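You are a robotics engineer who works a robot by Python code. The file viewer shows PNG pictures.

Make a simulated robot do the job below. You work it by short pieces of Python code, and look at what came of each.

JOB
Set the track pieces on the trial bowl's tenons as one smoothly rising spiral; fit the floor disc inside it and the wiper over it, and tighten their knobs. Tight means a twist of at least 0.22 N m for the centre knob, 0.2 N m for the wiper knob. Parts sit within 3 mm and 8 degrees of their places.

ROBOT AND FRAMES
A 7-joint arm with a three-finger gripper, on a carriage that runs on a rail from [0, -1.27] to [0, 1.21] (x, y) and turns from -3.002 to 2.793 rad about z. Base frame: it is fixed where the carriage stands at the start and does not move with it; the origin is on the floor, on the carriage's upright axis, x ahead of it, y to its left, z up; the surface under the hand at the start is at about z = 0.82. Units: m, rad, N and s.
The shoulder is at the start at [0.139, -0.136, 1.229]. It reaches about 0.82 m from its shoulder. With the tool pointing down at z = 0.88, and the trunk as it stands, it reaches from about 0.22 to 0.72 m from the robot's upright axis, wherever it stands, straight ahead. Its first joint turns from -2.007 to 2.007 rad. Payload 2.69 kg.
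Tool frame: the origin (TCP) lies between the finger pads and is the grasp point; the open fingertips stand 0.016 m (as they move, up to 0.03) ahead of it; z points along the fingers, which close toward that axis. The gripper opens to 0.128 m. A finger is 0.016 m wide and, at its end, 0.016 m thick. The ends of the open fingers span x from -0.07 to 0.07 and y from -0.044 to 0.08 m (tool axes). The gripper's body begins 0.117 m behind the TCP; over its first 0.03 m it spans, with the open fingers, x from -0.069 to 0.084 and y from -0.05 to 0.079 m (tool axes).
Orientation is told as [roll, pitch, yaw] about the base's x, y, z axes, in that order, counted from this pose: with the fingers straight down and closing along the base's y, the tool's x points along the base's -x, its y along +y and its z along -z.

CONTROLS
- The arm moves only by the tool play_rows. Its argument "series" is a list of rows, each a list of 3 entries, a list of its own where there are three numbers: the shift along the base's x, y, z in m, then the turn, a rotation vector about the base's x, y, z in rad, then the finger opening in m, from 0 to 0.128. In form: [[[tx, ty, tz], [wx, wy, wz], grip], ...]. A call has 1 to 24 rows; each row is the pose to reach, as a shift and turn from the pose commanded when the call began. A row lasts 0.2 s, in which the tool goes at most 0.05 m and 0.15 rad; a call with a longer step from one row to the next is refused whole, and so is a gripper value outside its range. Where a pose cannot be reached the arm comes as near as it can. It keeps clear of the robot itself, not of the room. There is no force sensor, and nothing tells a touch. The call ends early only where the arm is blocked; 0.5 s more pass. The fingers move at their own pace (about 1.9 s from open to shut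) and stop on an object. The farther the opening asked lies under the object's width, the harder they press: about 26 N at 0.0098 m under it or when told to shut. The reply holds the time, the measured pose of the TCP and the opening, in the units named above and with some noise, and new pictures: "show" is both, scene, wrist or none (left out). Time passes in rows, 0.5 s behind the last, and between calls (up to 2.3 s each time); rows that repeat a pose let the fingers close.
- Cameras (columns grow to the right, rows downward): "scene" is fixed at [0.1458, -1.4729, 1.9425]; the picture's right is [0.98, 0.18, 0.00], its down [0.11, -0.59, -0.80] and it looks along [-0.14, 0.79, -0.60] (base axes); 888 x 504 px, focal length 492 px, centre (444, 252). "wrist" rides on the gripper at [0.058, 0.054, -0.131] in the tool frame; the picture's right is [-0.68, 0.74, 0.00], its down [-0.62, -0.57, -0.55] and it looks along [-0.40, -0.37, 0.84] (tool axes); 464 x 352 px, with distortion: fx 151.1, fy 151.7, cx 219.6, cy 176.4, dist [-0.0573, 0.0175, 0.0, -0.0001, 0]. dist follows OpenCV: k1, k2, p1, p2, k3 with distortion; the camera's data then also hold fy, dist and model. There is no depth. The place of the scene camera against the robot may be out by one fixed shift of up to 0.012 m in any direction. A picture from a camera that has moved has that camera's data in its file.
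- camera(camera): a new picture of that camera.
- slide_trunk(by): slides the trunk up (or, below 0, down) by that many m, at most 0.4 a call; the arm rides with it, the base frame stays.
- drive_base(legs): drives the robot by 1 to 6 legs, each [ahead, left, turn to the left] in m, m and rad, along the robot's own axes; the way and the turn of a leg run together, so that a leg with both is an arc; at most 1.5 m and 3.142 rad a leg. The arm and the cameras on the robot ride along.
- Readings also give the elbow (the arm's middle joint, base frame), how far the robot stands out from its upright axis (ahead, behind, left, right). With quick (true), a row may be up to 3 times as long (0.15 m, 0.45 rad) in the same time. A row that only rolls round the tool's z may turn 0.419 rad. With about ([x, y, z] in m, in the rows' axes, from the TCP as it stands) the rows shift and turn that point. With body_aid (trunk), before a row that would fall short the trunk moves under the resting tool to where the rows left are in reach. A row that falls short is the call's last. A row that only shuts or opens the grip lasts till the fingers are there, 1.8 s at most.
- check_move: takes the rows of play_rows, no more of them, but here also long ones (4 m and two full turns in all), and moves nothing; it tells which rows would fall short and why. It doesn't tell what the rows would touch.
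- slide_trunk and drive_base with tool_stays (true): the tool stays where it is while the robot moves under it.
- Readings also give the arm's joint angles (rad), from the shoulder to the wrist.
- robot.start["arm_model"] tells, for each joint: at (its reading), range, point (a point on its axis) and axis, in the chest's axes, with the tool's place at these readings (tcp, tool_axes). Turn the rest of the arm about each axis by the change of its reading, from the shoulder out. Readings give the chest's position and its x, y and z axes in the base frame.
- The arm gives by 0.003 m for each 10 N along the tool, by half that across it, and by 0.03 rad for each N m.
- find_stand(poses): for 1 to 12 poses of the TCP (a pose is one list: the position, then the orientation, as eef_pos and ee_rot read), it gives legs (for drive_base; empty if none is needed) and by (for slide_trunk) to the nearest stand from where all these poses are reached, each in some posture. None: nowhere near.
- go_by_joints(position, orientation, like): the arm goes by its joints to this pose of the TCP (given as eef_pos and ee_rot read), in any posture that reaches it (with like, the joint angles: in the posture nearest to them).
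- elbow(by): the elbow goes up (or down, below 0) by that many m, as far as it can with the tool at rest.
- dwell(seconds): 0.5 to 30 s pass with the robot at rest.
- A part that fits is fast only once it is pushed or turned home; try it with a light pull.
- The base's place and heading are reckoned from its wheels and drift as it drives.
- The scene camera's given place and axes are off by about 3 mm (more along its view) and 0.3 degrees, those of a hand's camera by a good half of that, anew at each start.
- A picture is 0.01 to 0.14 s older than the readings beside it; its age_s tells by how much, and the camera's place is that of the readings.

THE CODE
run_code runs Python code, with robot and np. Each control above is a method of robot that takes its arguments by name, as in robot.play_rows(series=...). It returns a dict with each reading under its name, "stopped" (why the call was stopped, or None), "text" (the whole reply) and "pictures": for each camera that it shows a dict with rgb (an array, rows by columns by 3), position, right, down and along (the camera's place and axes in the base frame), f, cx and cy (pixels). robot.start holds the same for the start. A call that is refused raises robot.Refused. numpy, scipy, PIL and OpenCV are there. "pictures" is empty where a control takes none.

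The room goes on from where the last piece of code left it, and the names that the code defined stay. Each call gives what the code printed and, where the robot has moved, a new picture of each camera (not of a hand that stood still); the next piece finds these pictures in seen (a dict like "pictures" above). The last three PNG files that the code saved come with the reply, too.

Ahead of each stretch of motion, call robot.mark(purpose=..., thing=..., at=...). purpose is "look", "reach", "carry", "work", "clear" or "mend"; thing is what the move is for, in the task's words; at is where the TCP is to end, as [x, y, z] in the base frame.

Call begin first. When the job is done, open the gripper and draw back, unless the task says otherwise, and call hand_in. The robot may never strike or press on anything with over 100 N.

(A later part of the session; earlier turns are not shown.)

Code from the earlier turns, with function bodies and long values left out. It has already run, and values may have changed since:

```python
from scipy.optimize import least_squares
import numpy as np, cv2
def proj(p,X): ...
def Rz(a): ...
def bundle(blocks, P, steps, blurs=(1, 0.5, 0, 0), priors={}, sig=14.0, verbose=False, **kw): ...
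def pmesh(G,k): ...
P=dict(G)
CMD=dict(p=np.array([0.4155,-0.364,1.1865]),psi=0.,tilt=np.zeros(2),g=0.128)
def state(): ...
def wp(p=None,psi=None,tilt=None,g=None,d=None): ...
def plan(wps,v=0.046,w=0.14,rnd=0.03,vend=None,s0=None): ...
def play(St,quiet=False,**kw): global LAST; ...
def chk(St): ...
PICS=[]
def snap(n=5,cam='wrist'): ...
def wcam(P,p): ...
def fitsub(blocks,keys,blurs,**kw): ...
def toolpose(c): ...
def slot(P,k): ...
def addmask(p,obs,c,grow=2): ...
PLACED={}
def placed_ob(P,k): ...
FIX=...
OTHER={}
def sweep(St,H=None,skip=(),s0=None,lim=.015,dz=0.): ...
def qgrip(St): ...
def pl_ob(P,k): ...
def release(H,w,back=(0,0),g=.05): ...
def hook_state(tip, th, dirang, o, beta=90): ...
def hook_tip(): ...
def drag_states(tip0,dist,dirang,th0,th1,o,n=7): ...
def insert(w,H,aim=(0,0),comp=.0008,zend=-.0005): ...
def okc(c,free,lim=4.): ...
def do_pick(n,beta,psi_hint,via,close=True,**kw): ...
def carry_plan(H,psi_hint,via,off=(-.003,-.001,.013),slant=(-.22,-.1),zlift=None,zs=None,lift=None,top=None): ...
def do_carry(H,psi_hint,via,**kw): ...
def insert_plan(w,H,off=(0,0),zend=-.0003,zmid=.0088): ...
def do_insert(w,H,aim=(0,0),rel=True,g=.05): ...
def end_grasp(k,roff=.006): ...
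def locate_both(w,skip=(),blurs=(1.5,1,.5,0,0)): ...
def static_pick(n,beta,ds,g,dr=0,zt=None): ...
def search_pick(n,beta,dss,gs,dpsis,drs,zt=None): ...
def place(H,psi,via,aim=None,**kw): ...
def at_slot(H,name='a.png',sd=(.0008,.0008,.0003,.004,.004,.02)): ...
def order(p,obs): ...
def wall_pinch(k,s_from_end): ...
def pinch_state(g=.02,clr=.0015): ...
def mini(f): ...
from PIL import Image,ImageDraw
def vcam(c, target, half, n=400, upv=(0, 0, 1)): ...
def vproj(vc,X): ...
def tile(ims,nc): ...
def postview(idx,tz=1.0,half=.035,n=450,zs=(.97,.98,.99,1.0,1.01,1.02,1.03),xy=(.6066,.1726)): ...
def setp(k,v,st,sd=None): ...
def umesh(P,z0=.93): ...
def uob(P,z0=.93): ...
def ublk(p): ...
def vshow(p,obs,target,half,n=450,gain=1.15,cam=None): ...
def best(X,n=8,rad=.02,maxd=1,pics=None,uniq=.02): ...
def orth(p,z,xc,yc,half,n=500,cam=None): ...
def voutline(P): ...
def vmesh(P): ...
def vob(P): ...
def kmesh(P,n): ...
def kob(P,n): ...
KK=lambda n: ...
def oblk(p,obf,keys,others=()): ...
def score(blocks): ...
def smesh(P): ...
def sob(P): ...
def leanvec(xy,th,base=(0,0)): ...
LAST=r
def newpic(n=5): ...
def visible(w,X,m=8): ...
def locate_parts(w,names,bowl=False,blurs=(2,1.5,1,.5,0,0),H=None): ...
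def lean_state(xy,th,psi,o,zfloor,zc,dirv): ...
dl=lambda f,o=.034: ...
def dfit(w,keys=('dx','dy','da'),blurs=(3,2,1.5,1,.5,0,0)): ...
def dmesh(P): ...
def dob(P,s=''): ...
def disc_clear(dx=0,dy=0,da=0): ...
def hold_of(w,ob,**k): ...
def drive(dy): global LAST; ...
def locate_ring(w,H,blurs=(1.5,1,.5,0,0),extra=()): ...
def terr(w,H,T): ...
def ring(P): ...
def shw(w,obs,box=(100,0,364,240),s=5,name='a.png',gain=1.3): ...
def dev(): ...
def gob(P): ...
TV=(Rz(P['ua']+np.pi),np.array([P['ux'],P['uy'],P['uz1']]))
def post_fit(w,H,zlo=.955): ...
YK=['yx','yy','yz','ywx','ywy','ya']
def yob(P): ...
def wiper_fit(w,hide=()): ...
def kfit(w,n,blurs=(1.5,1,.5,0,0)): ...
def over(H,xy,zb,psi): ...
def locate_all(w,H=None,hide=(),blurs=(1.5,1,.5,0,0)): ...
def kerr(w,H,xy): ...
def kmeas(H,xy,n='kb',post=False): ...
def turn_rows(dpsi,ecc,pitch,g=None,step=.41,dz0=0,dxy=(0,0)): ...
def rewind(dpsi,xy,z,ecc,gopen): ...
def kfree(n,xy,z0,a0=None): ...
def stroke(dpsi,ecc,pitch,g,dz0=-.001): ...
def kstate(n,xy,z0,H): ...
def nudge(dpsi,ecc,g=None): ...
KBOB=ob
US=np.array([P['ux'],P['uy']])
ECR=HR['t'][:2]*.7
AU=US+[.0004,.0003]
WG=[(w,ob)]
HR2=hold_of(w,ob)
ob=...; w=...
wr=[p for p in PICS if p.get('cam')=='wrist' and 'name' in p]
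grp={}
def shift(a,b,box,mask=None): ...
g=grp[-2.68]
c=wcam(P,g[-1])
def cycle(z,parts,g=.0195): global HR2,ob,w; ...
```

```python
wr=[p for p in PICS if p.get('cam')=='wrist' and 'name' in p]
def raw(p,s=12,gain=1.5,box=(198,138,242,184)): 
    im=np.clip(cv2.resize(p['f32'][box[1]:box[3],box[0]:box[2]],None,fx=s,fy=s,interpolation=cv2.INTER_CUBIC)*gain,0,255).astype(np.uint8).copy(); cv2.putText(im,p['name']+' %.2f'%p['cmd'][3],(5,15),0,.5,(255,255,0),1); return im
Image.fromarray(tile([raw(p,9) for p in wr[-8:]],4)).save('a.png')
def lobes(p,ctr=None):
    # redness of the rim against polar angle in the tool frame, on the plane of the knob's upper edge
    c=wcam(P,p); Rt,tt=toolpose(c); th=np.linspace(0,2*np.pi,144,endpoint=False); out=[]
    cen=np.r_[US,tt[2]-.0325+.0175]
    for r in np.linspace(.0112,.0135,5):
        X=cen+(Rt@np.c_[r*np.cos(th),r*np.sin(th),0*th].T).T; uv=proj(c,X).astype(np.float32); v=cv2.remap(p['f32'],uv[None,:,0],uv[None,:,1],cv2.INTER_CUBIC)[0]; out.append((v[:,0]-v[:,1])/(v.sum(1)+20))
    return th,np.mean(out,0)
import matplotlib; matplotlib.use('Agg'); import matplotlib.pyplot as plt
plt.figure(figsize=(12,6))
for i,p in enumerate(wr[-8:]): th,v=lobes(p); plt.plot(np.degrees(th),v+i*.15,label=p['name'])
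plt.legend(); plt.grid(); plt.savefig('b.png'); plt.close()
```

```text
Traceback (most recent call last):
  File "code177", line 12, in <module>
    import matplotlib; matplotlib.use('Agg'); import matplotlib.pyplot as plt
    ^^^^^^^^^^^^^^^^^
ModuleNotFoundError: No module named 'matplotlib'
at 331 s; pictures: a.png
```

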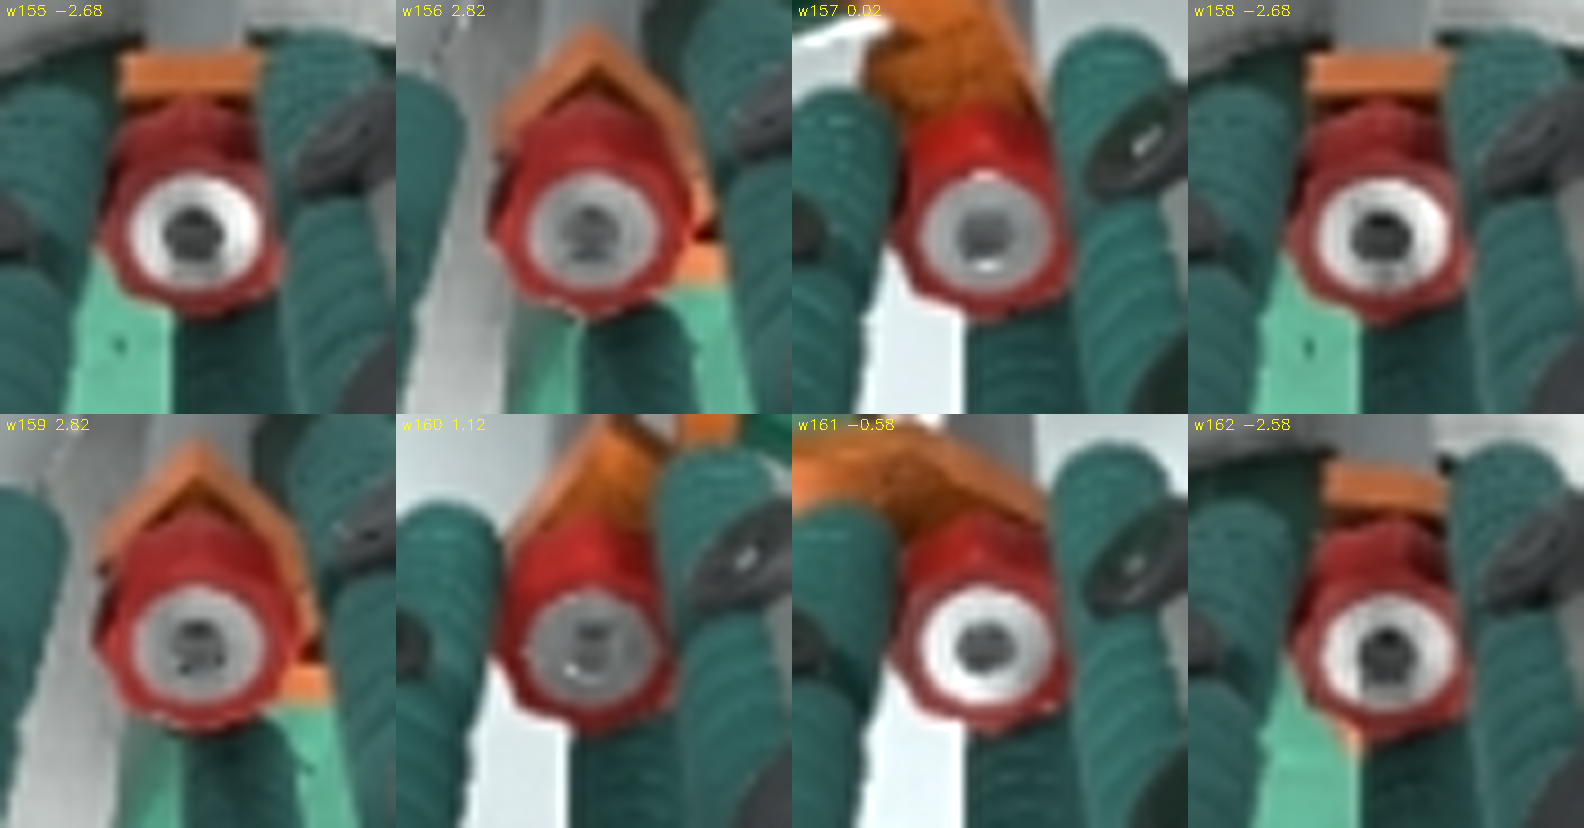

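```python
s=state(); s[6]=.013; s2=s.copy(); s2[3]-=.19; print(chk([s2]))
play([s]); w,ob,sl,lag=kstate('kr',US,1.0015,HR2); q0=np.array(LAST['joint angles']); WU=[w]
play([s2]); w,ob,sl,lag=kstate('kr',US,1.0015,HR2); print(np.array(LAST['joint angles'])-q0); WU.append(w)
Image.fromarray(tile([raw(p,12) for p in WU],2)).save('a.png')
```

```text
every row is in reach
t 331.4 cmd [0.6048 0.17   1.0317] psi -2.582 | meas-cmd mm [ 1.3 -2.8  2.7] rot [-0.001 -0.003  0.003] open 0.0246 q [0.368, -0.895, 0.841, 1.176, -0.375, 1.323, 2.738] 
cam corr [-1.   1.  -0.6  0.5  4.4 -4.8] sd [0.3 0.3 0.3 1.3 1.  1.3] [13.1]
knob xy [0.02 0.01] z 1.0006 +-0.0005 lobe angle 0.360 rms 13.1 | in tool [-0.27 -0.37 32.38] vision-cmd [ 0.3 -0.2  1.2] [-1.6  1.9  1.3]
  slip (mod 45 deg) -0.265 lag vision 1.3 readings 3.2 open 0.0246
t 332.0 cmd [0.6048 0.17   1.0317] psi -2.772 | meas-cmd mm [ 0.9 -3.1  4.3] rot [-0.003 -0.003  0.014] open 0.0246 q [0.365, -0.89, 0.84, 1.18, -0.375, 1.323, 2.918] 
cam corr [-1.8 -0.1 -0.6  0.3 -1.8  0.9] sd [0.2 0.3 0.3 1.1 1.1 1.1] [12.9]
knob xy [-0.15 -0.36] z 1.0021 +-0.0005 lobe angle 0.532 rms 14.5 | in tool [ 0.38 -0.87 32.7 ] vision-cmd [-0.5 -1.4  3. ] [-0.6 -2.6 14.8]
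  slip (mod 45 deg) 0.084 lag vision 14.8 readings 14.2 open 0.0246
[-0.003  0.005 -0.001  0.004  0.     0.     0.18 ]
at 332 s; pictures: scene, wrist, a.png
```

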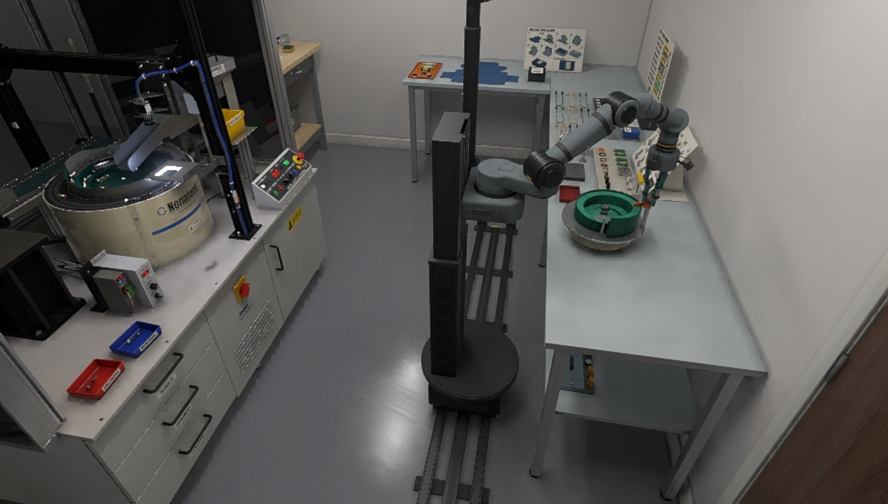

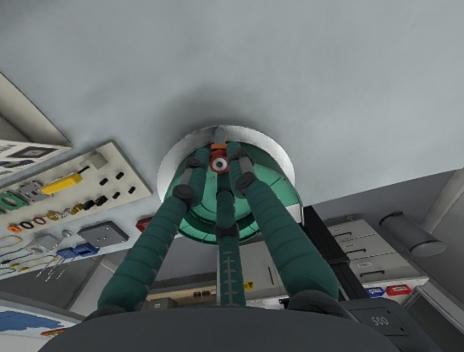

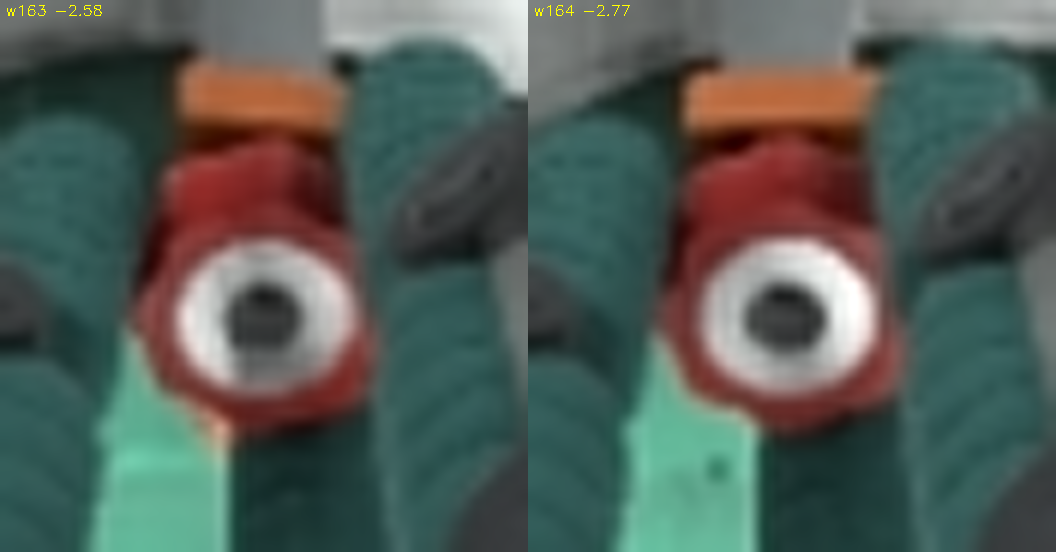

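```python
s2=state(); s2[3]-=.055; print(chk([s2]),LAST["joints allow a turn about the tool's z of"]); q0=np.array(LAST['joint angles'])
if 'every row' in chk([s2]):
    play([s2]); w,ob,sl,lag=kstate('kr',US,1.0015,HR2); print(np.array(LAST['joint angles'])-q0); WU.append(w)
Image.fromarray(tile([raw(p,12) for p in WU],3)).save('a.png')
```

```text
every row is in reach [0.0, -5.934]
t 332.4 cmd [0.6048 0.17   1.0317] psi -2.827 | meas-cmd mm [ 0.8 -3.   4.3] rot [-0.002 -0.003  0.023] open 0.0246 q [0.361, -0.887, 0.841, 1.176, -0.375, 1.326, 2.964] 
cam corr [-2.1  1.3  0.7  0.9  0.9 -1.4] sd [0.3 0.3 0.3 1.2 1.  1.4] [12.9]
knob xy [-0.17 -0.32] z 1.0019 +-0.0005 lobe angle 0.344 rms 14.5 | in tool [ 0.55 -0.57 32.2 ] vision-cmd [-0.7 -1.1  2.3] [-1.1  0.9 20.3]
  slip (mod 45 deg) -0.054 lag vision 20.3 readings 23.2 open 0.0246
[-0.004  0.003  0.001 -0.004  0.     0.003  0.046]
at 332 s; pictures: scene, wrist, a.png
```

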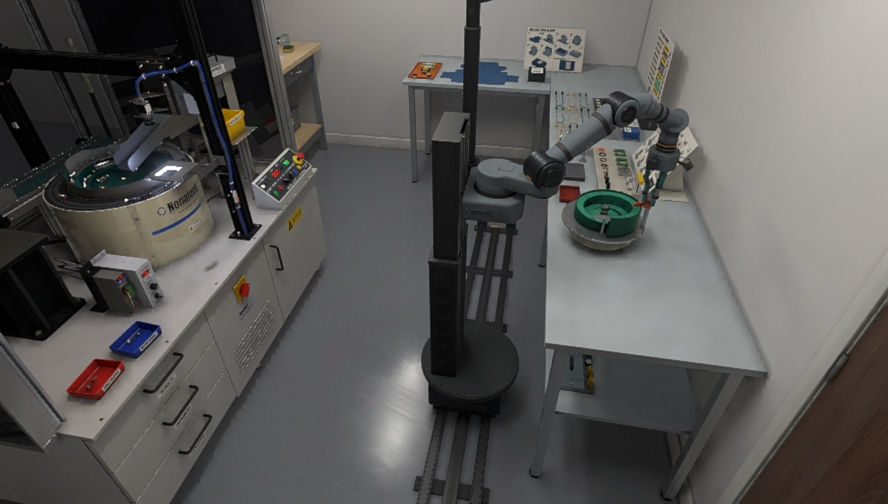

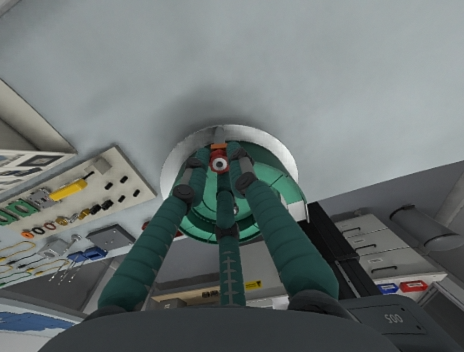

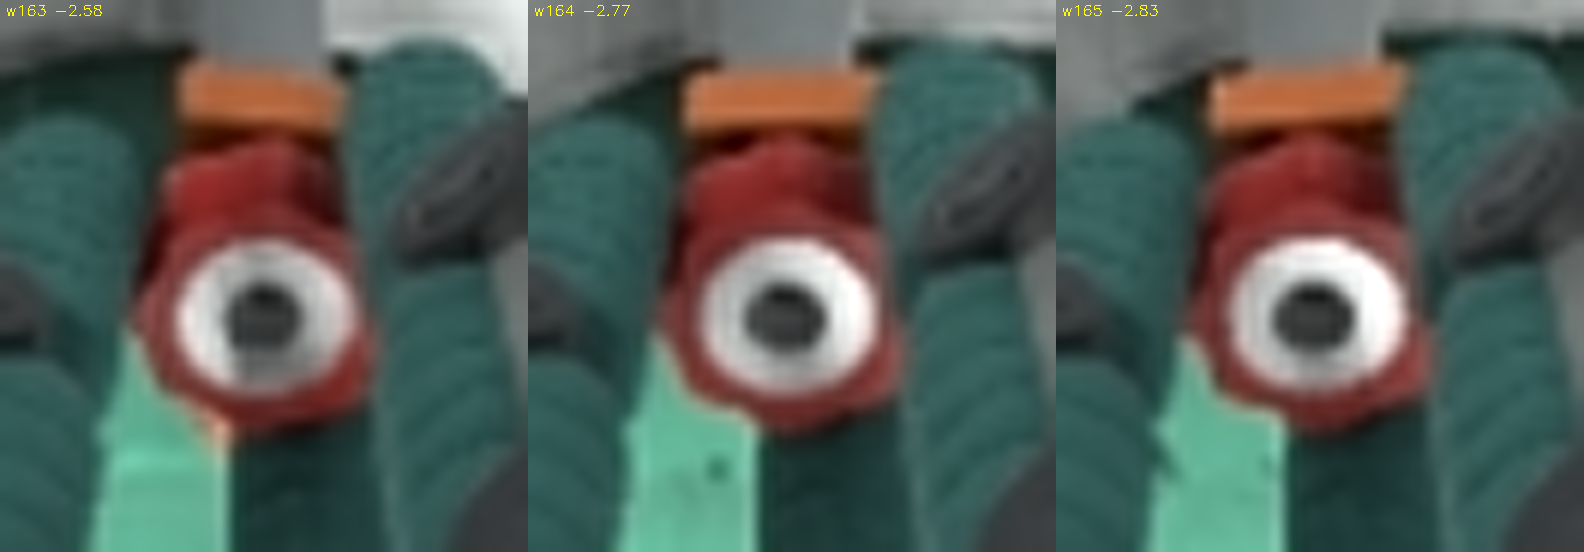

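```python
robot.mark(purpose='clear',thing='wiper knob',at=[float(x) for x in CMD['p']])
q0=np.array(LAST['joint angles']); s=state(); s[6]=.04; play([s]); w,ob,sl,lag=kstate('kr',US,1.0015,HR2); WU.append(w); print(np.array(LAST['joint angles'])-q0); KROB=ob
Image.fromarray(tile([raw(p,12) for p in WU[-2:]],2)).save('a.png')
```

```text
t 333.1 cmd [0.6048 0.17   1.0317] psi -2.827 | meas-cmd mm [ 2.7 -1.6  2.2] rot [-0.002 -0.001  0.002] open 0.0393 q [0.36, -0.883, 0.843, 1.173, -0.375, 1.328, 2.981] 
cam corr [-1.8  0.3 -0.2  2.   1.  -0.9] sd [0.2 0.3 0.3 1.2 0.9 1.3] [12.9]
knob xy [-0.15 -0.27] z 1.0014 +-0.0004 lobe angle 0.388 rms 10.8 | in tool [-0.61 -0.69 32.25] vision-cmd [ 0.5 -0.8  1.9] [ 0.9  1.7 -1. ]
  slip (mod 45 deg) 0.010 lag vision -1.0 readings 2.2 open 0.0393
[-0.001  0.004  0.002 -0.003  0.     0.002  0.017]
at 333 s; pictures: scene, wrist, a.png
```

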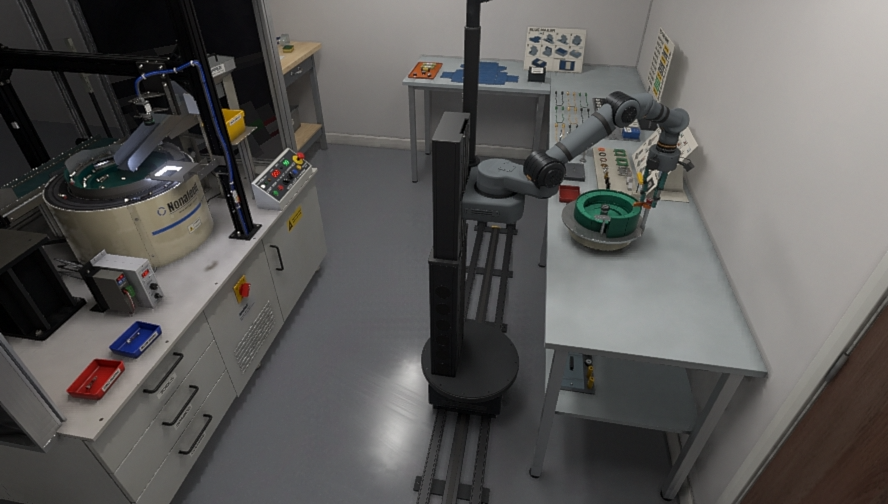

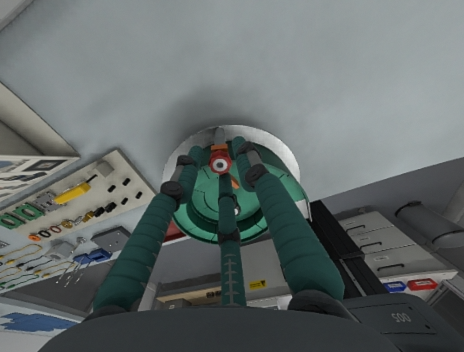

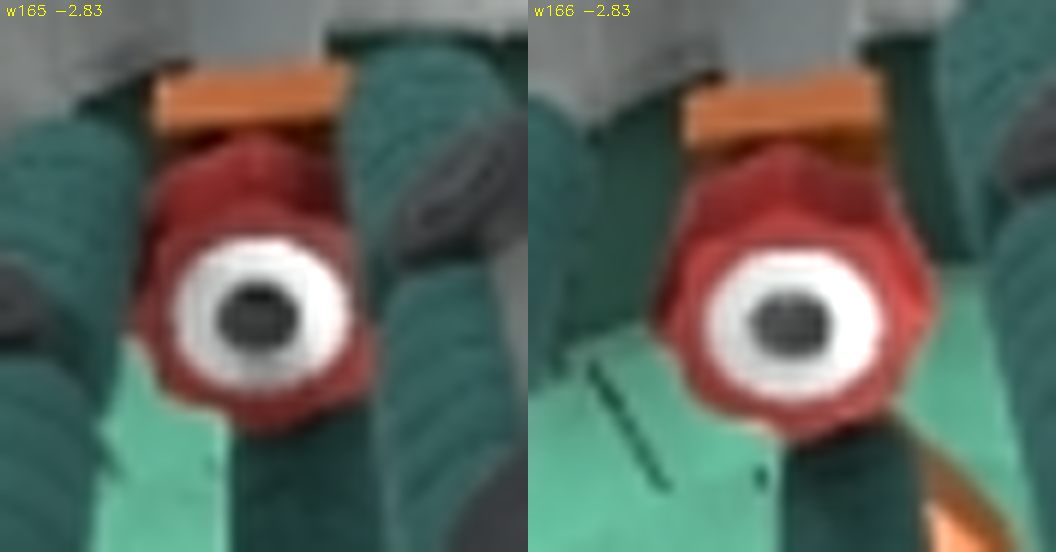

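```python
OTHER['red']=KROB; s=state()
St=qgrip(plan([wp([s[0],s[1],1.095],s[3]+.2),wp([.47,.13,1.19],-1.75,g=.1)],rnd=.02)); print(len(St),sweep(St),chk(St))
robot.mark(purpose='clear',thing='wiper knob',at=[float(x) for x in St[-1,:3]])
play(St)
w=newpic(8); kb_=KBOB; locate_all(w,None,hide=[KBOB,KROB]); wiper_fit(w,[KROB])
Image.fromarray(tile([vshow(w,[],[.48,.2,.94],.17,850,1.2),vshow(w,ring(P)+[gob(P),yob(P),KBOB,KROB],[.48,.2,.94],.17,850,1.2)],2)).save('a.png')
sc=snap(8,'scene'); Image.fromarray(np.clip(cv2.resize(sc['f32'][150:290,530:720],None,fx=7,fy=7,interpolation=cv2.INTER_CUBIC)*1.3,0,255).astype(np.uint8)).save('b.png')
```

```text
9 {'red': 7.1, 'wiper': 1.8} every row is in reach
t 335.3 cmd [0.47 0.13 1.19] psi -1.750 | meas-cmd mm [ 2.3 -4.2  1.5] rot [0.003 0.    0.011] open 0.0998 q [0.457, -1.103, 0.246, 1.541, -0.48, 1.614, 1.908] 
cam corr [-1.   1.  -0.5  1.6 -1.1  0.6] sd [0.2 0.2 0.1 0.4 0.5 0.8] [10.6]
wiper - place [  0.2   0.    1.2  17.9  15.6 -41.1] [ 0.3  0.4  1.1 22.8 21.1 11.3] [15.4]
at 335 s; pictures: scene, wrist, a.png, b.png
```

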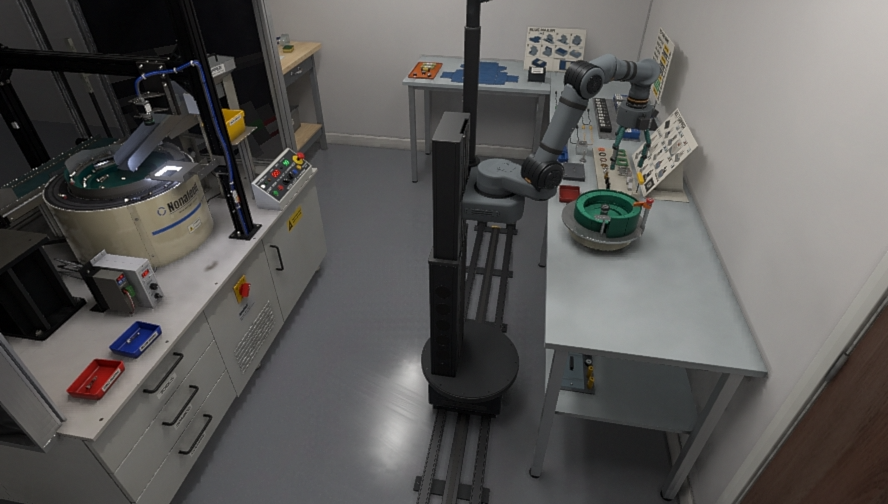

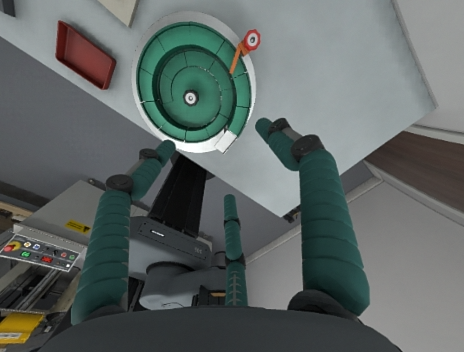

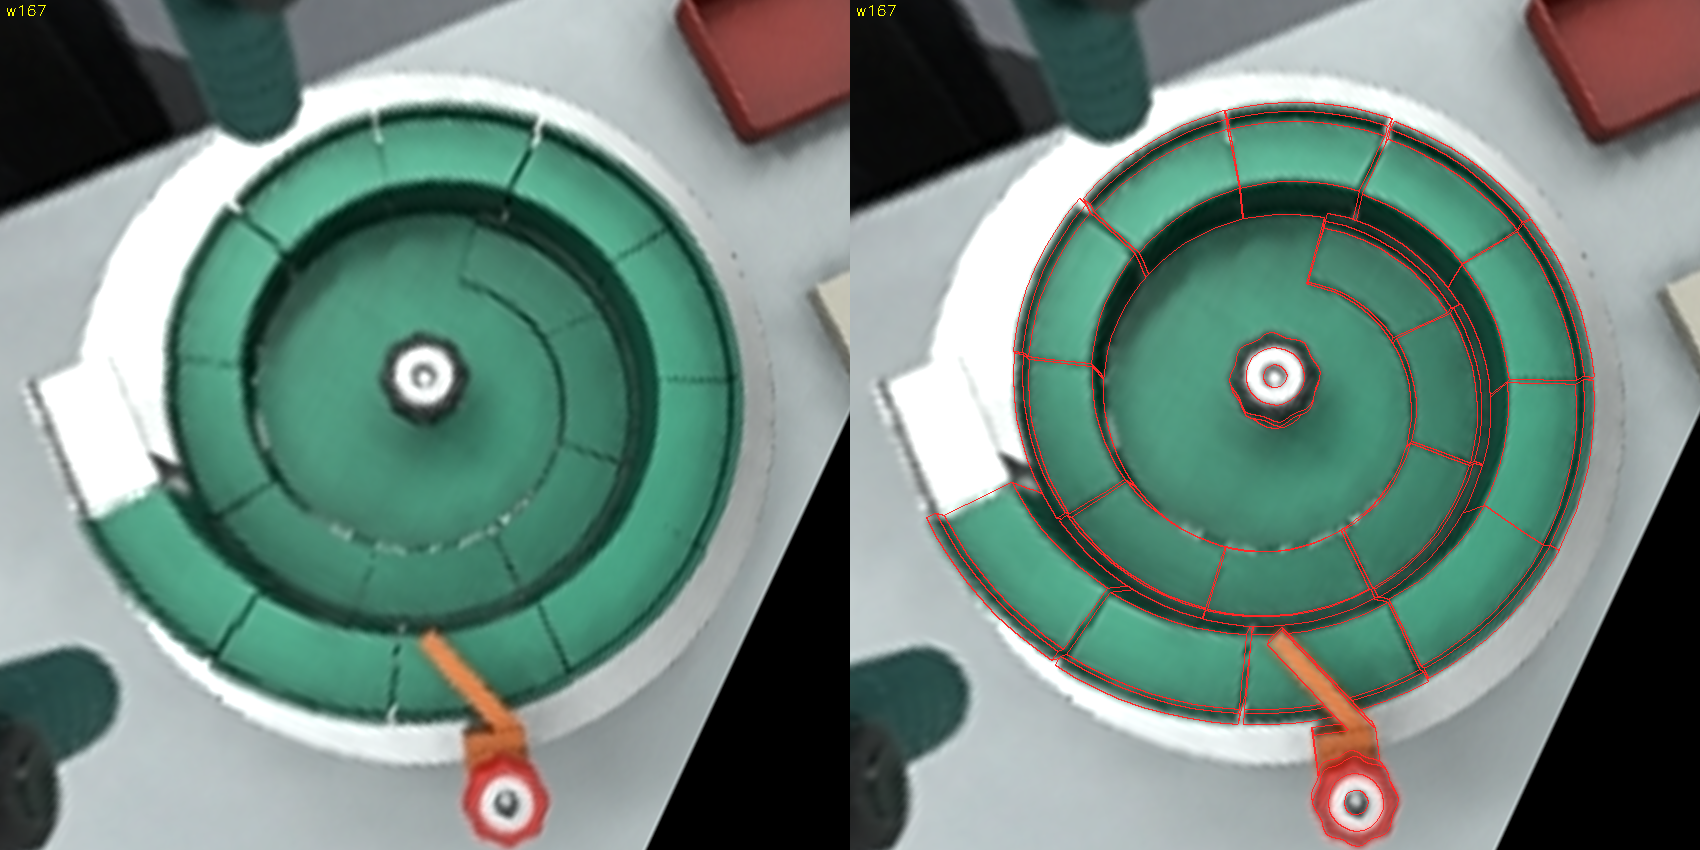

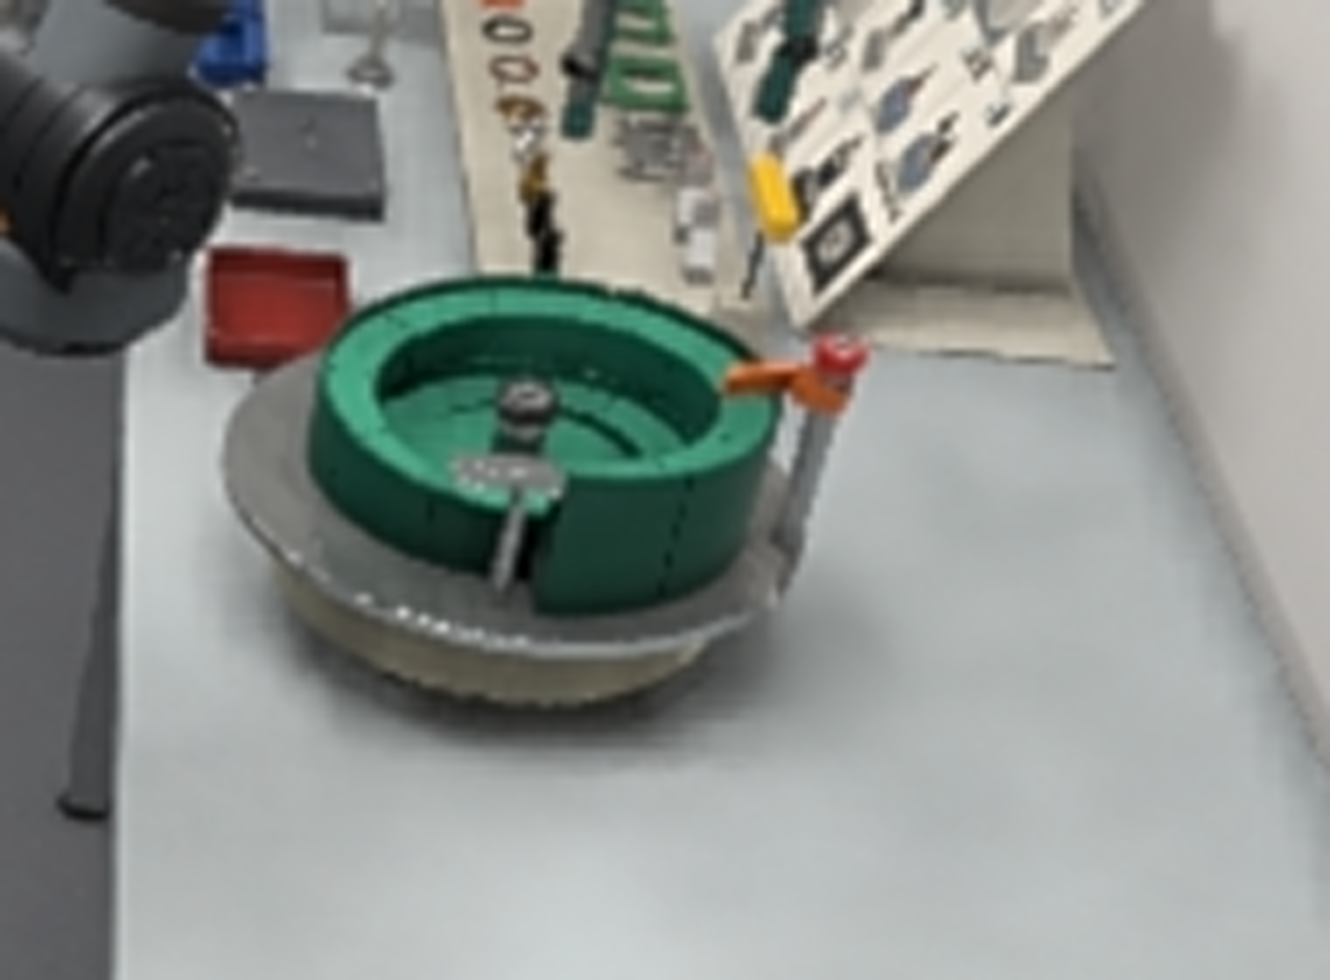

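```python
wr=[p for p in PICS if p.get('cam')=='wrist' and 'name' in p]; byn={p['name']:p for p in wr}
use=[byn[n] for n in('w135','w137','w138','w143','w157','w160','w161','w167') if n in byn]
vs=[]
for p in use:
    v=dict(p); v['mask']=p['fm'].copy(); addmask(v,FIX+[yob(P),KBOB,KROB],wcam(P,p),3); vs.append(v)
for k in range(16):
    Rs,ts=slot(P,k); m=pmesh(P,k); Q=dict(P,zx=PLACED[k][0],zy=PLACED[k][1],zz=0.,za=PLACED[k][2]); ks=['zx','zy','zz','za']; bl=[]
    for v in vs:
        c=wcam(P,v)
        if not visible(v,ts+[0,0,.04],25): continue
        rest=[placed_ob(P,j) for j in range(16) if j!=k and (slot(P,j)[1]-c['position'])@c['along']>.04]
        bl.append(((lambda c,rest:(lambda Q,full:(c,[(m,Rs@Rz(Q['za']),ts+Rs@[Q['zx'],Q['zy'],Q['zz']])]+(rest if full else []),1)))(c,rest),ks))
    sd,r=bundle(bl,Q,dict(zx=.0004,zy=.0004,zz=.0005,za=.008),blurs=(.5,0,0),priors=dict(zx=(0,.003),zy=(0,.003),zz=(0,.003),za=(0,.05)))
    print(k,len(bl),'mm',np.round([Q[x]*1000 for x in ks[:3]],1),'deg',round(np.degrees(Q['za']),1))
for k,v_ in zip(YK,(*TV[1],0,0,P['ua']+np.pi)): P[k]=v_
bl=[]
for n in('w160','w161','w166','w167'):
    p=byn[n]; v=dict(p); v['mask']=p['fm'].copy(); addmask(v,[KROB],wcam(P,p),2); bl.append(((lambda v:(lambda P,full:(wcam(P,v),[yob(P)],1)))(v),YK))
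sd,r=fitsub(bl,YK,(1,.5,0,0,0)); print('wiper - place',((np.array([P[k] for k in YK])-[*TV[1],0,0,P['ua']+np.pi])*1000).round(1),r)
A=np.asarray(robot.start['pictures']['scene']['rgb']).astype(np.float32); B=sc['f32']; B=B*A.mean()/B.mean()
D=np.abs(cv2.GaussianBlur(A,(0,0),1)-cv2.GaussianBlur(B,(0,0),1)).max(2)
Image.fromarray(np.vstack([A.astype(np.uint8),np.repeat(np.clip(D*5,0,255).astype(np.uint8)[...,None],3,2)])).save('a.png')
```

```text
0 6 mm [-1.6 -0.5 -0. ] deg -1.0
1 7 mm [-0.7 -0.7  0.1] deg -0.5
2 8 mm [-0.5 -0.7 -0.3] deg 0.2
3 8 mm [-0.5 -0.1  0.1] deg -0.3
4 8 mm [ 0.1 -0.1  0. ] deg 0.3
5 7 mm [-0.2 -0.5  0. ] deg -1.5
6 6 mm [ 0.5 -0.3  0.2] deg -0.1
7 6 mm [-0.2  0.2 -0. ] deg 0.7
8 5 mm [0.3 0.1 0.2] deg -0.2
9 6 mm [-0.6  0.7  0.2] deg 0.2
10 6 mm [-0.9  0.4 -0.2] deg -0.0
11 8 mm [-0.4  0.3 -0.2] deg -0.4
12 8 mm [ 0.7  0.2 -0.2] deg -0.3
13 8 mm [-0.2 -0.  -0.4] deg -0.6
14 8 mm [-0.2 -0.1 -0.1] deg 0.3
15 8 mm [-0.9  0.1 -0.3] deg 0.3
wiper - place [  0.3  -0.2   0.    1.5  14.6 -10.9] [10.3 14.3 13.  19.6]
at 335 s; pictures: a.png
```

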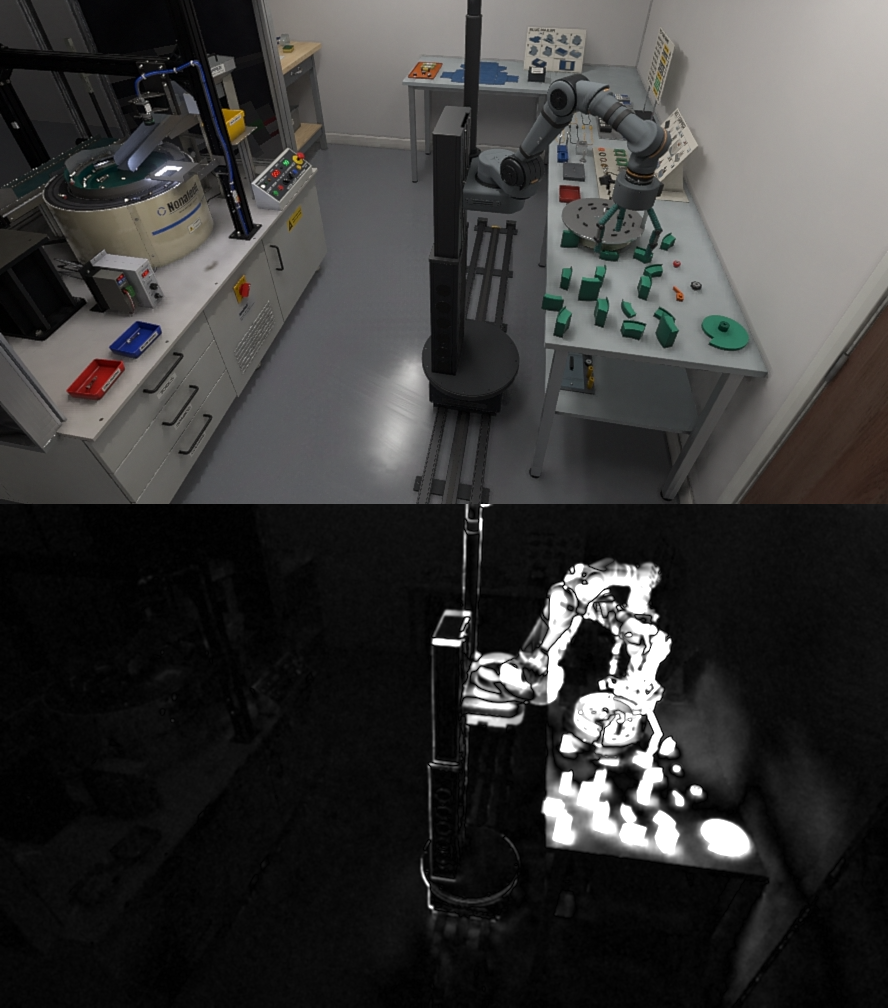

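Request:
hand_in()

```text
Handed in.
```

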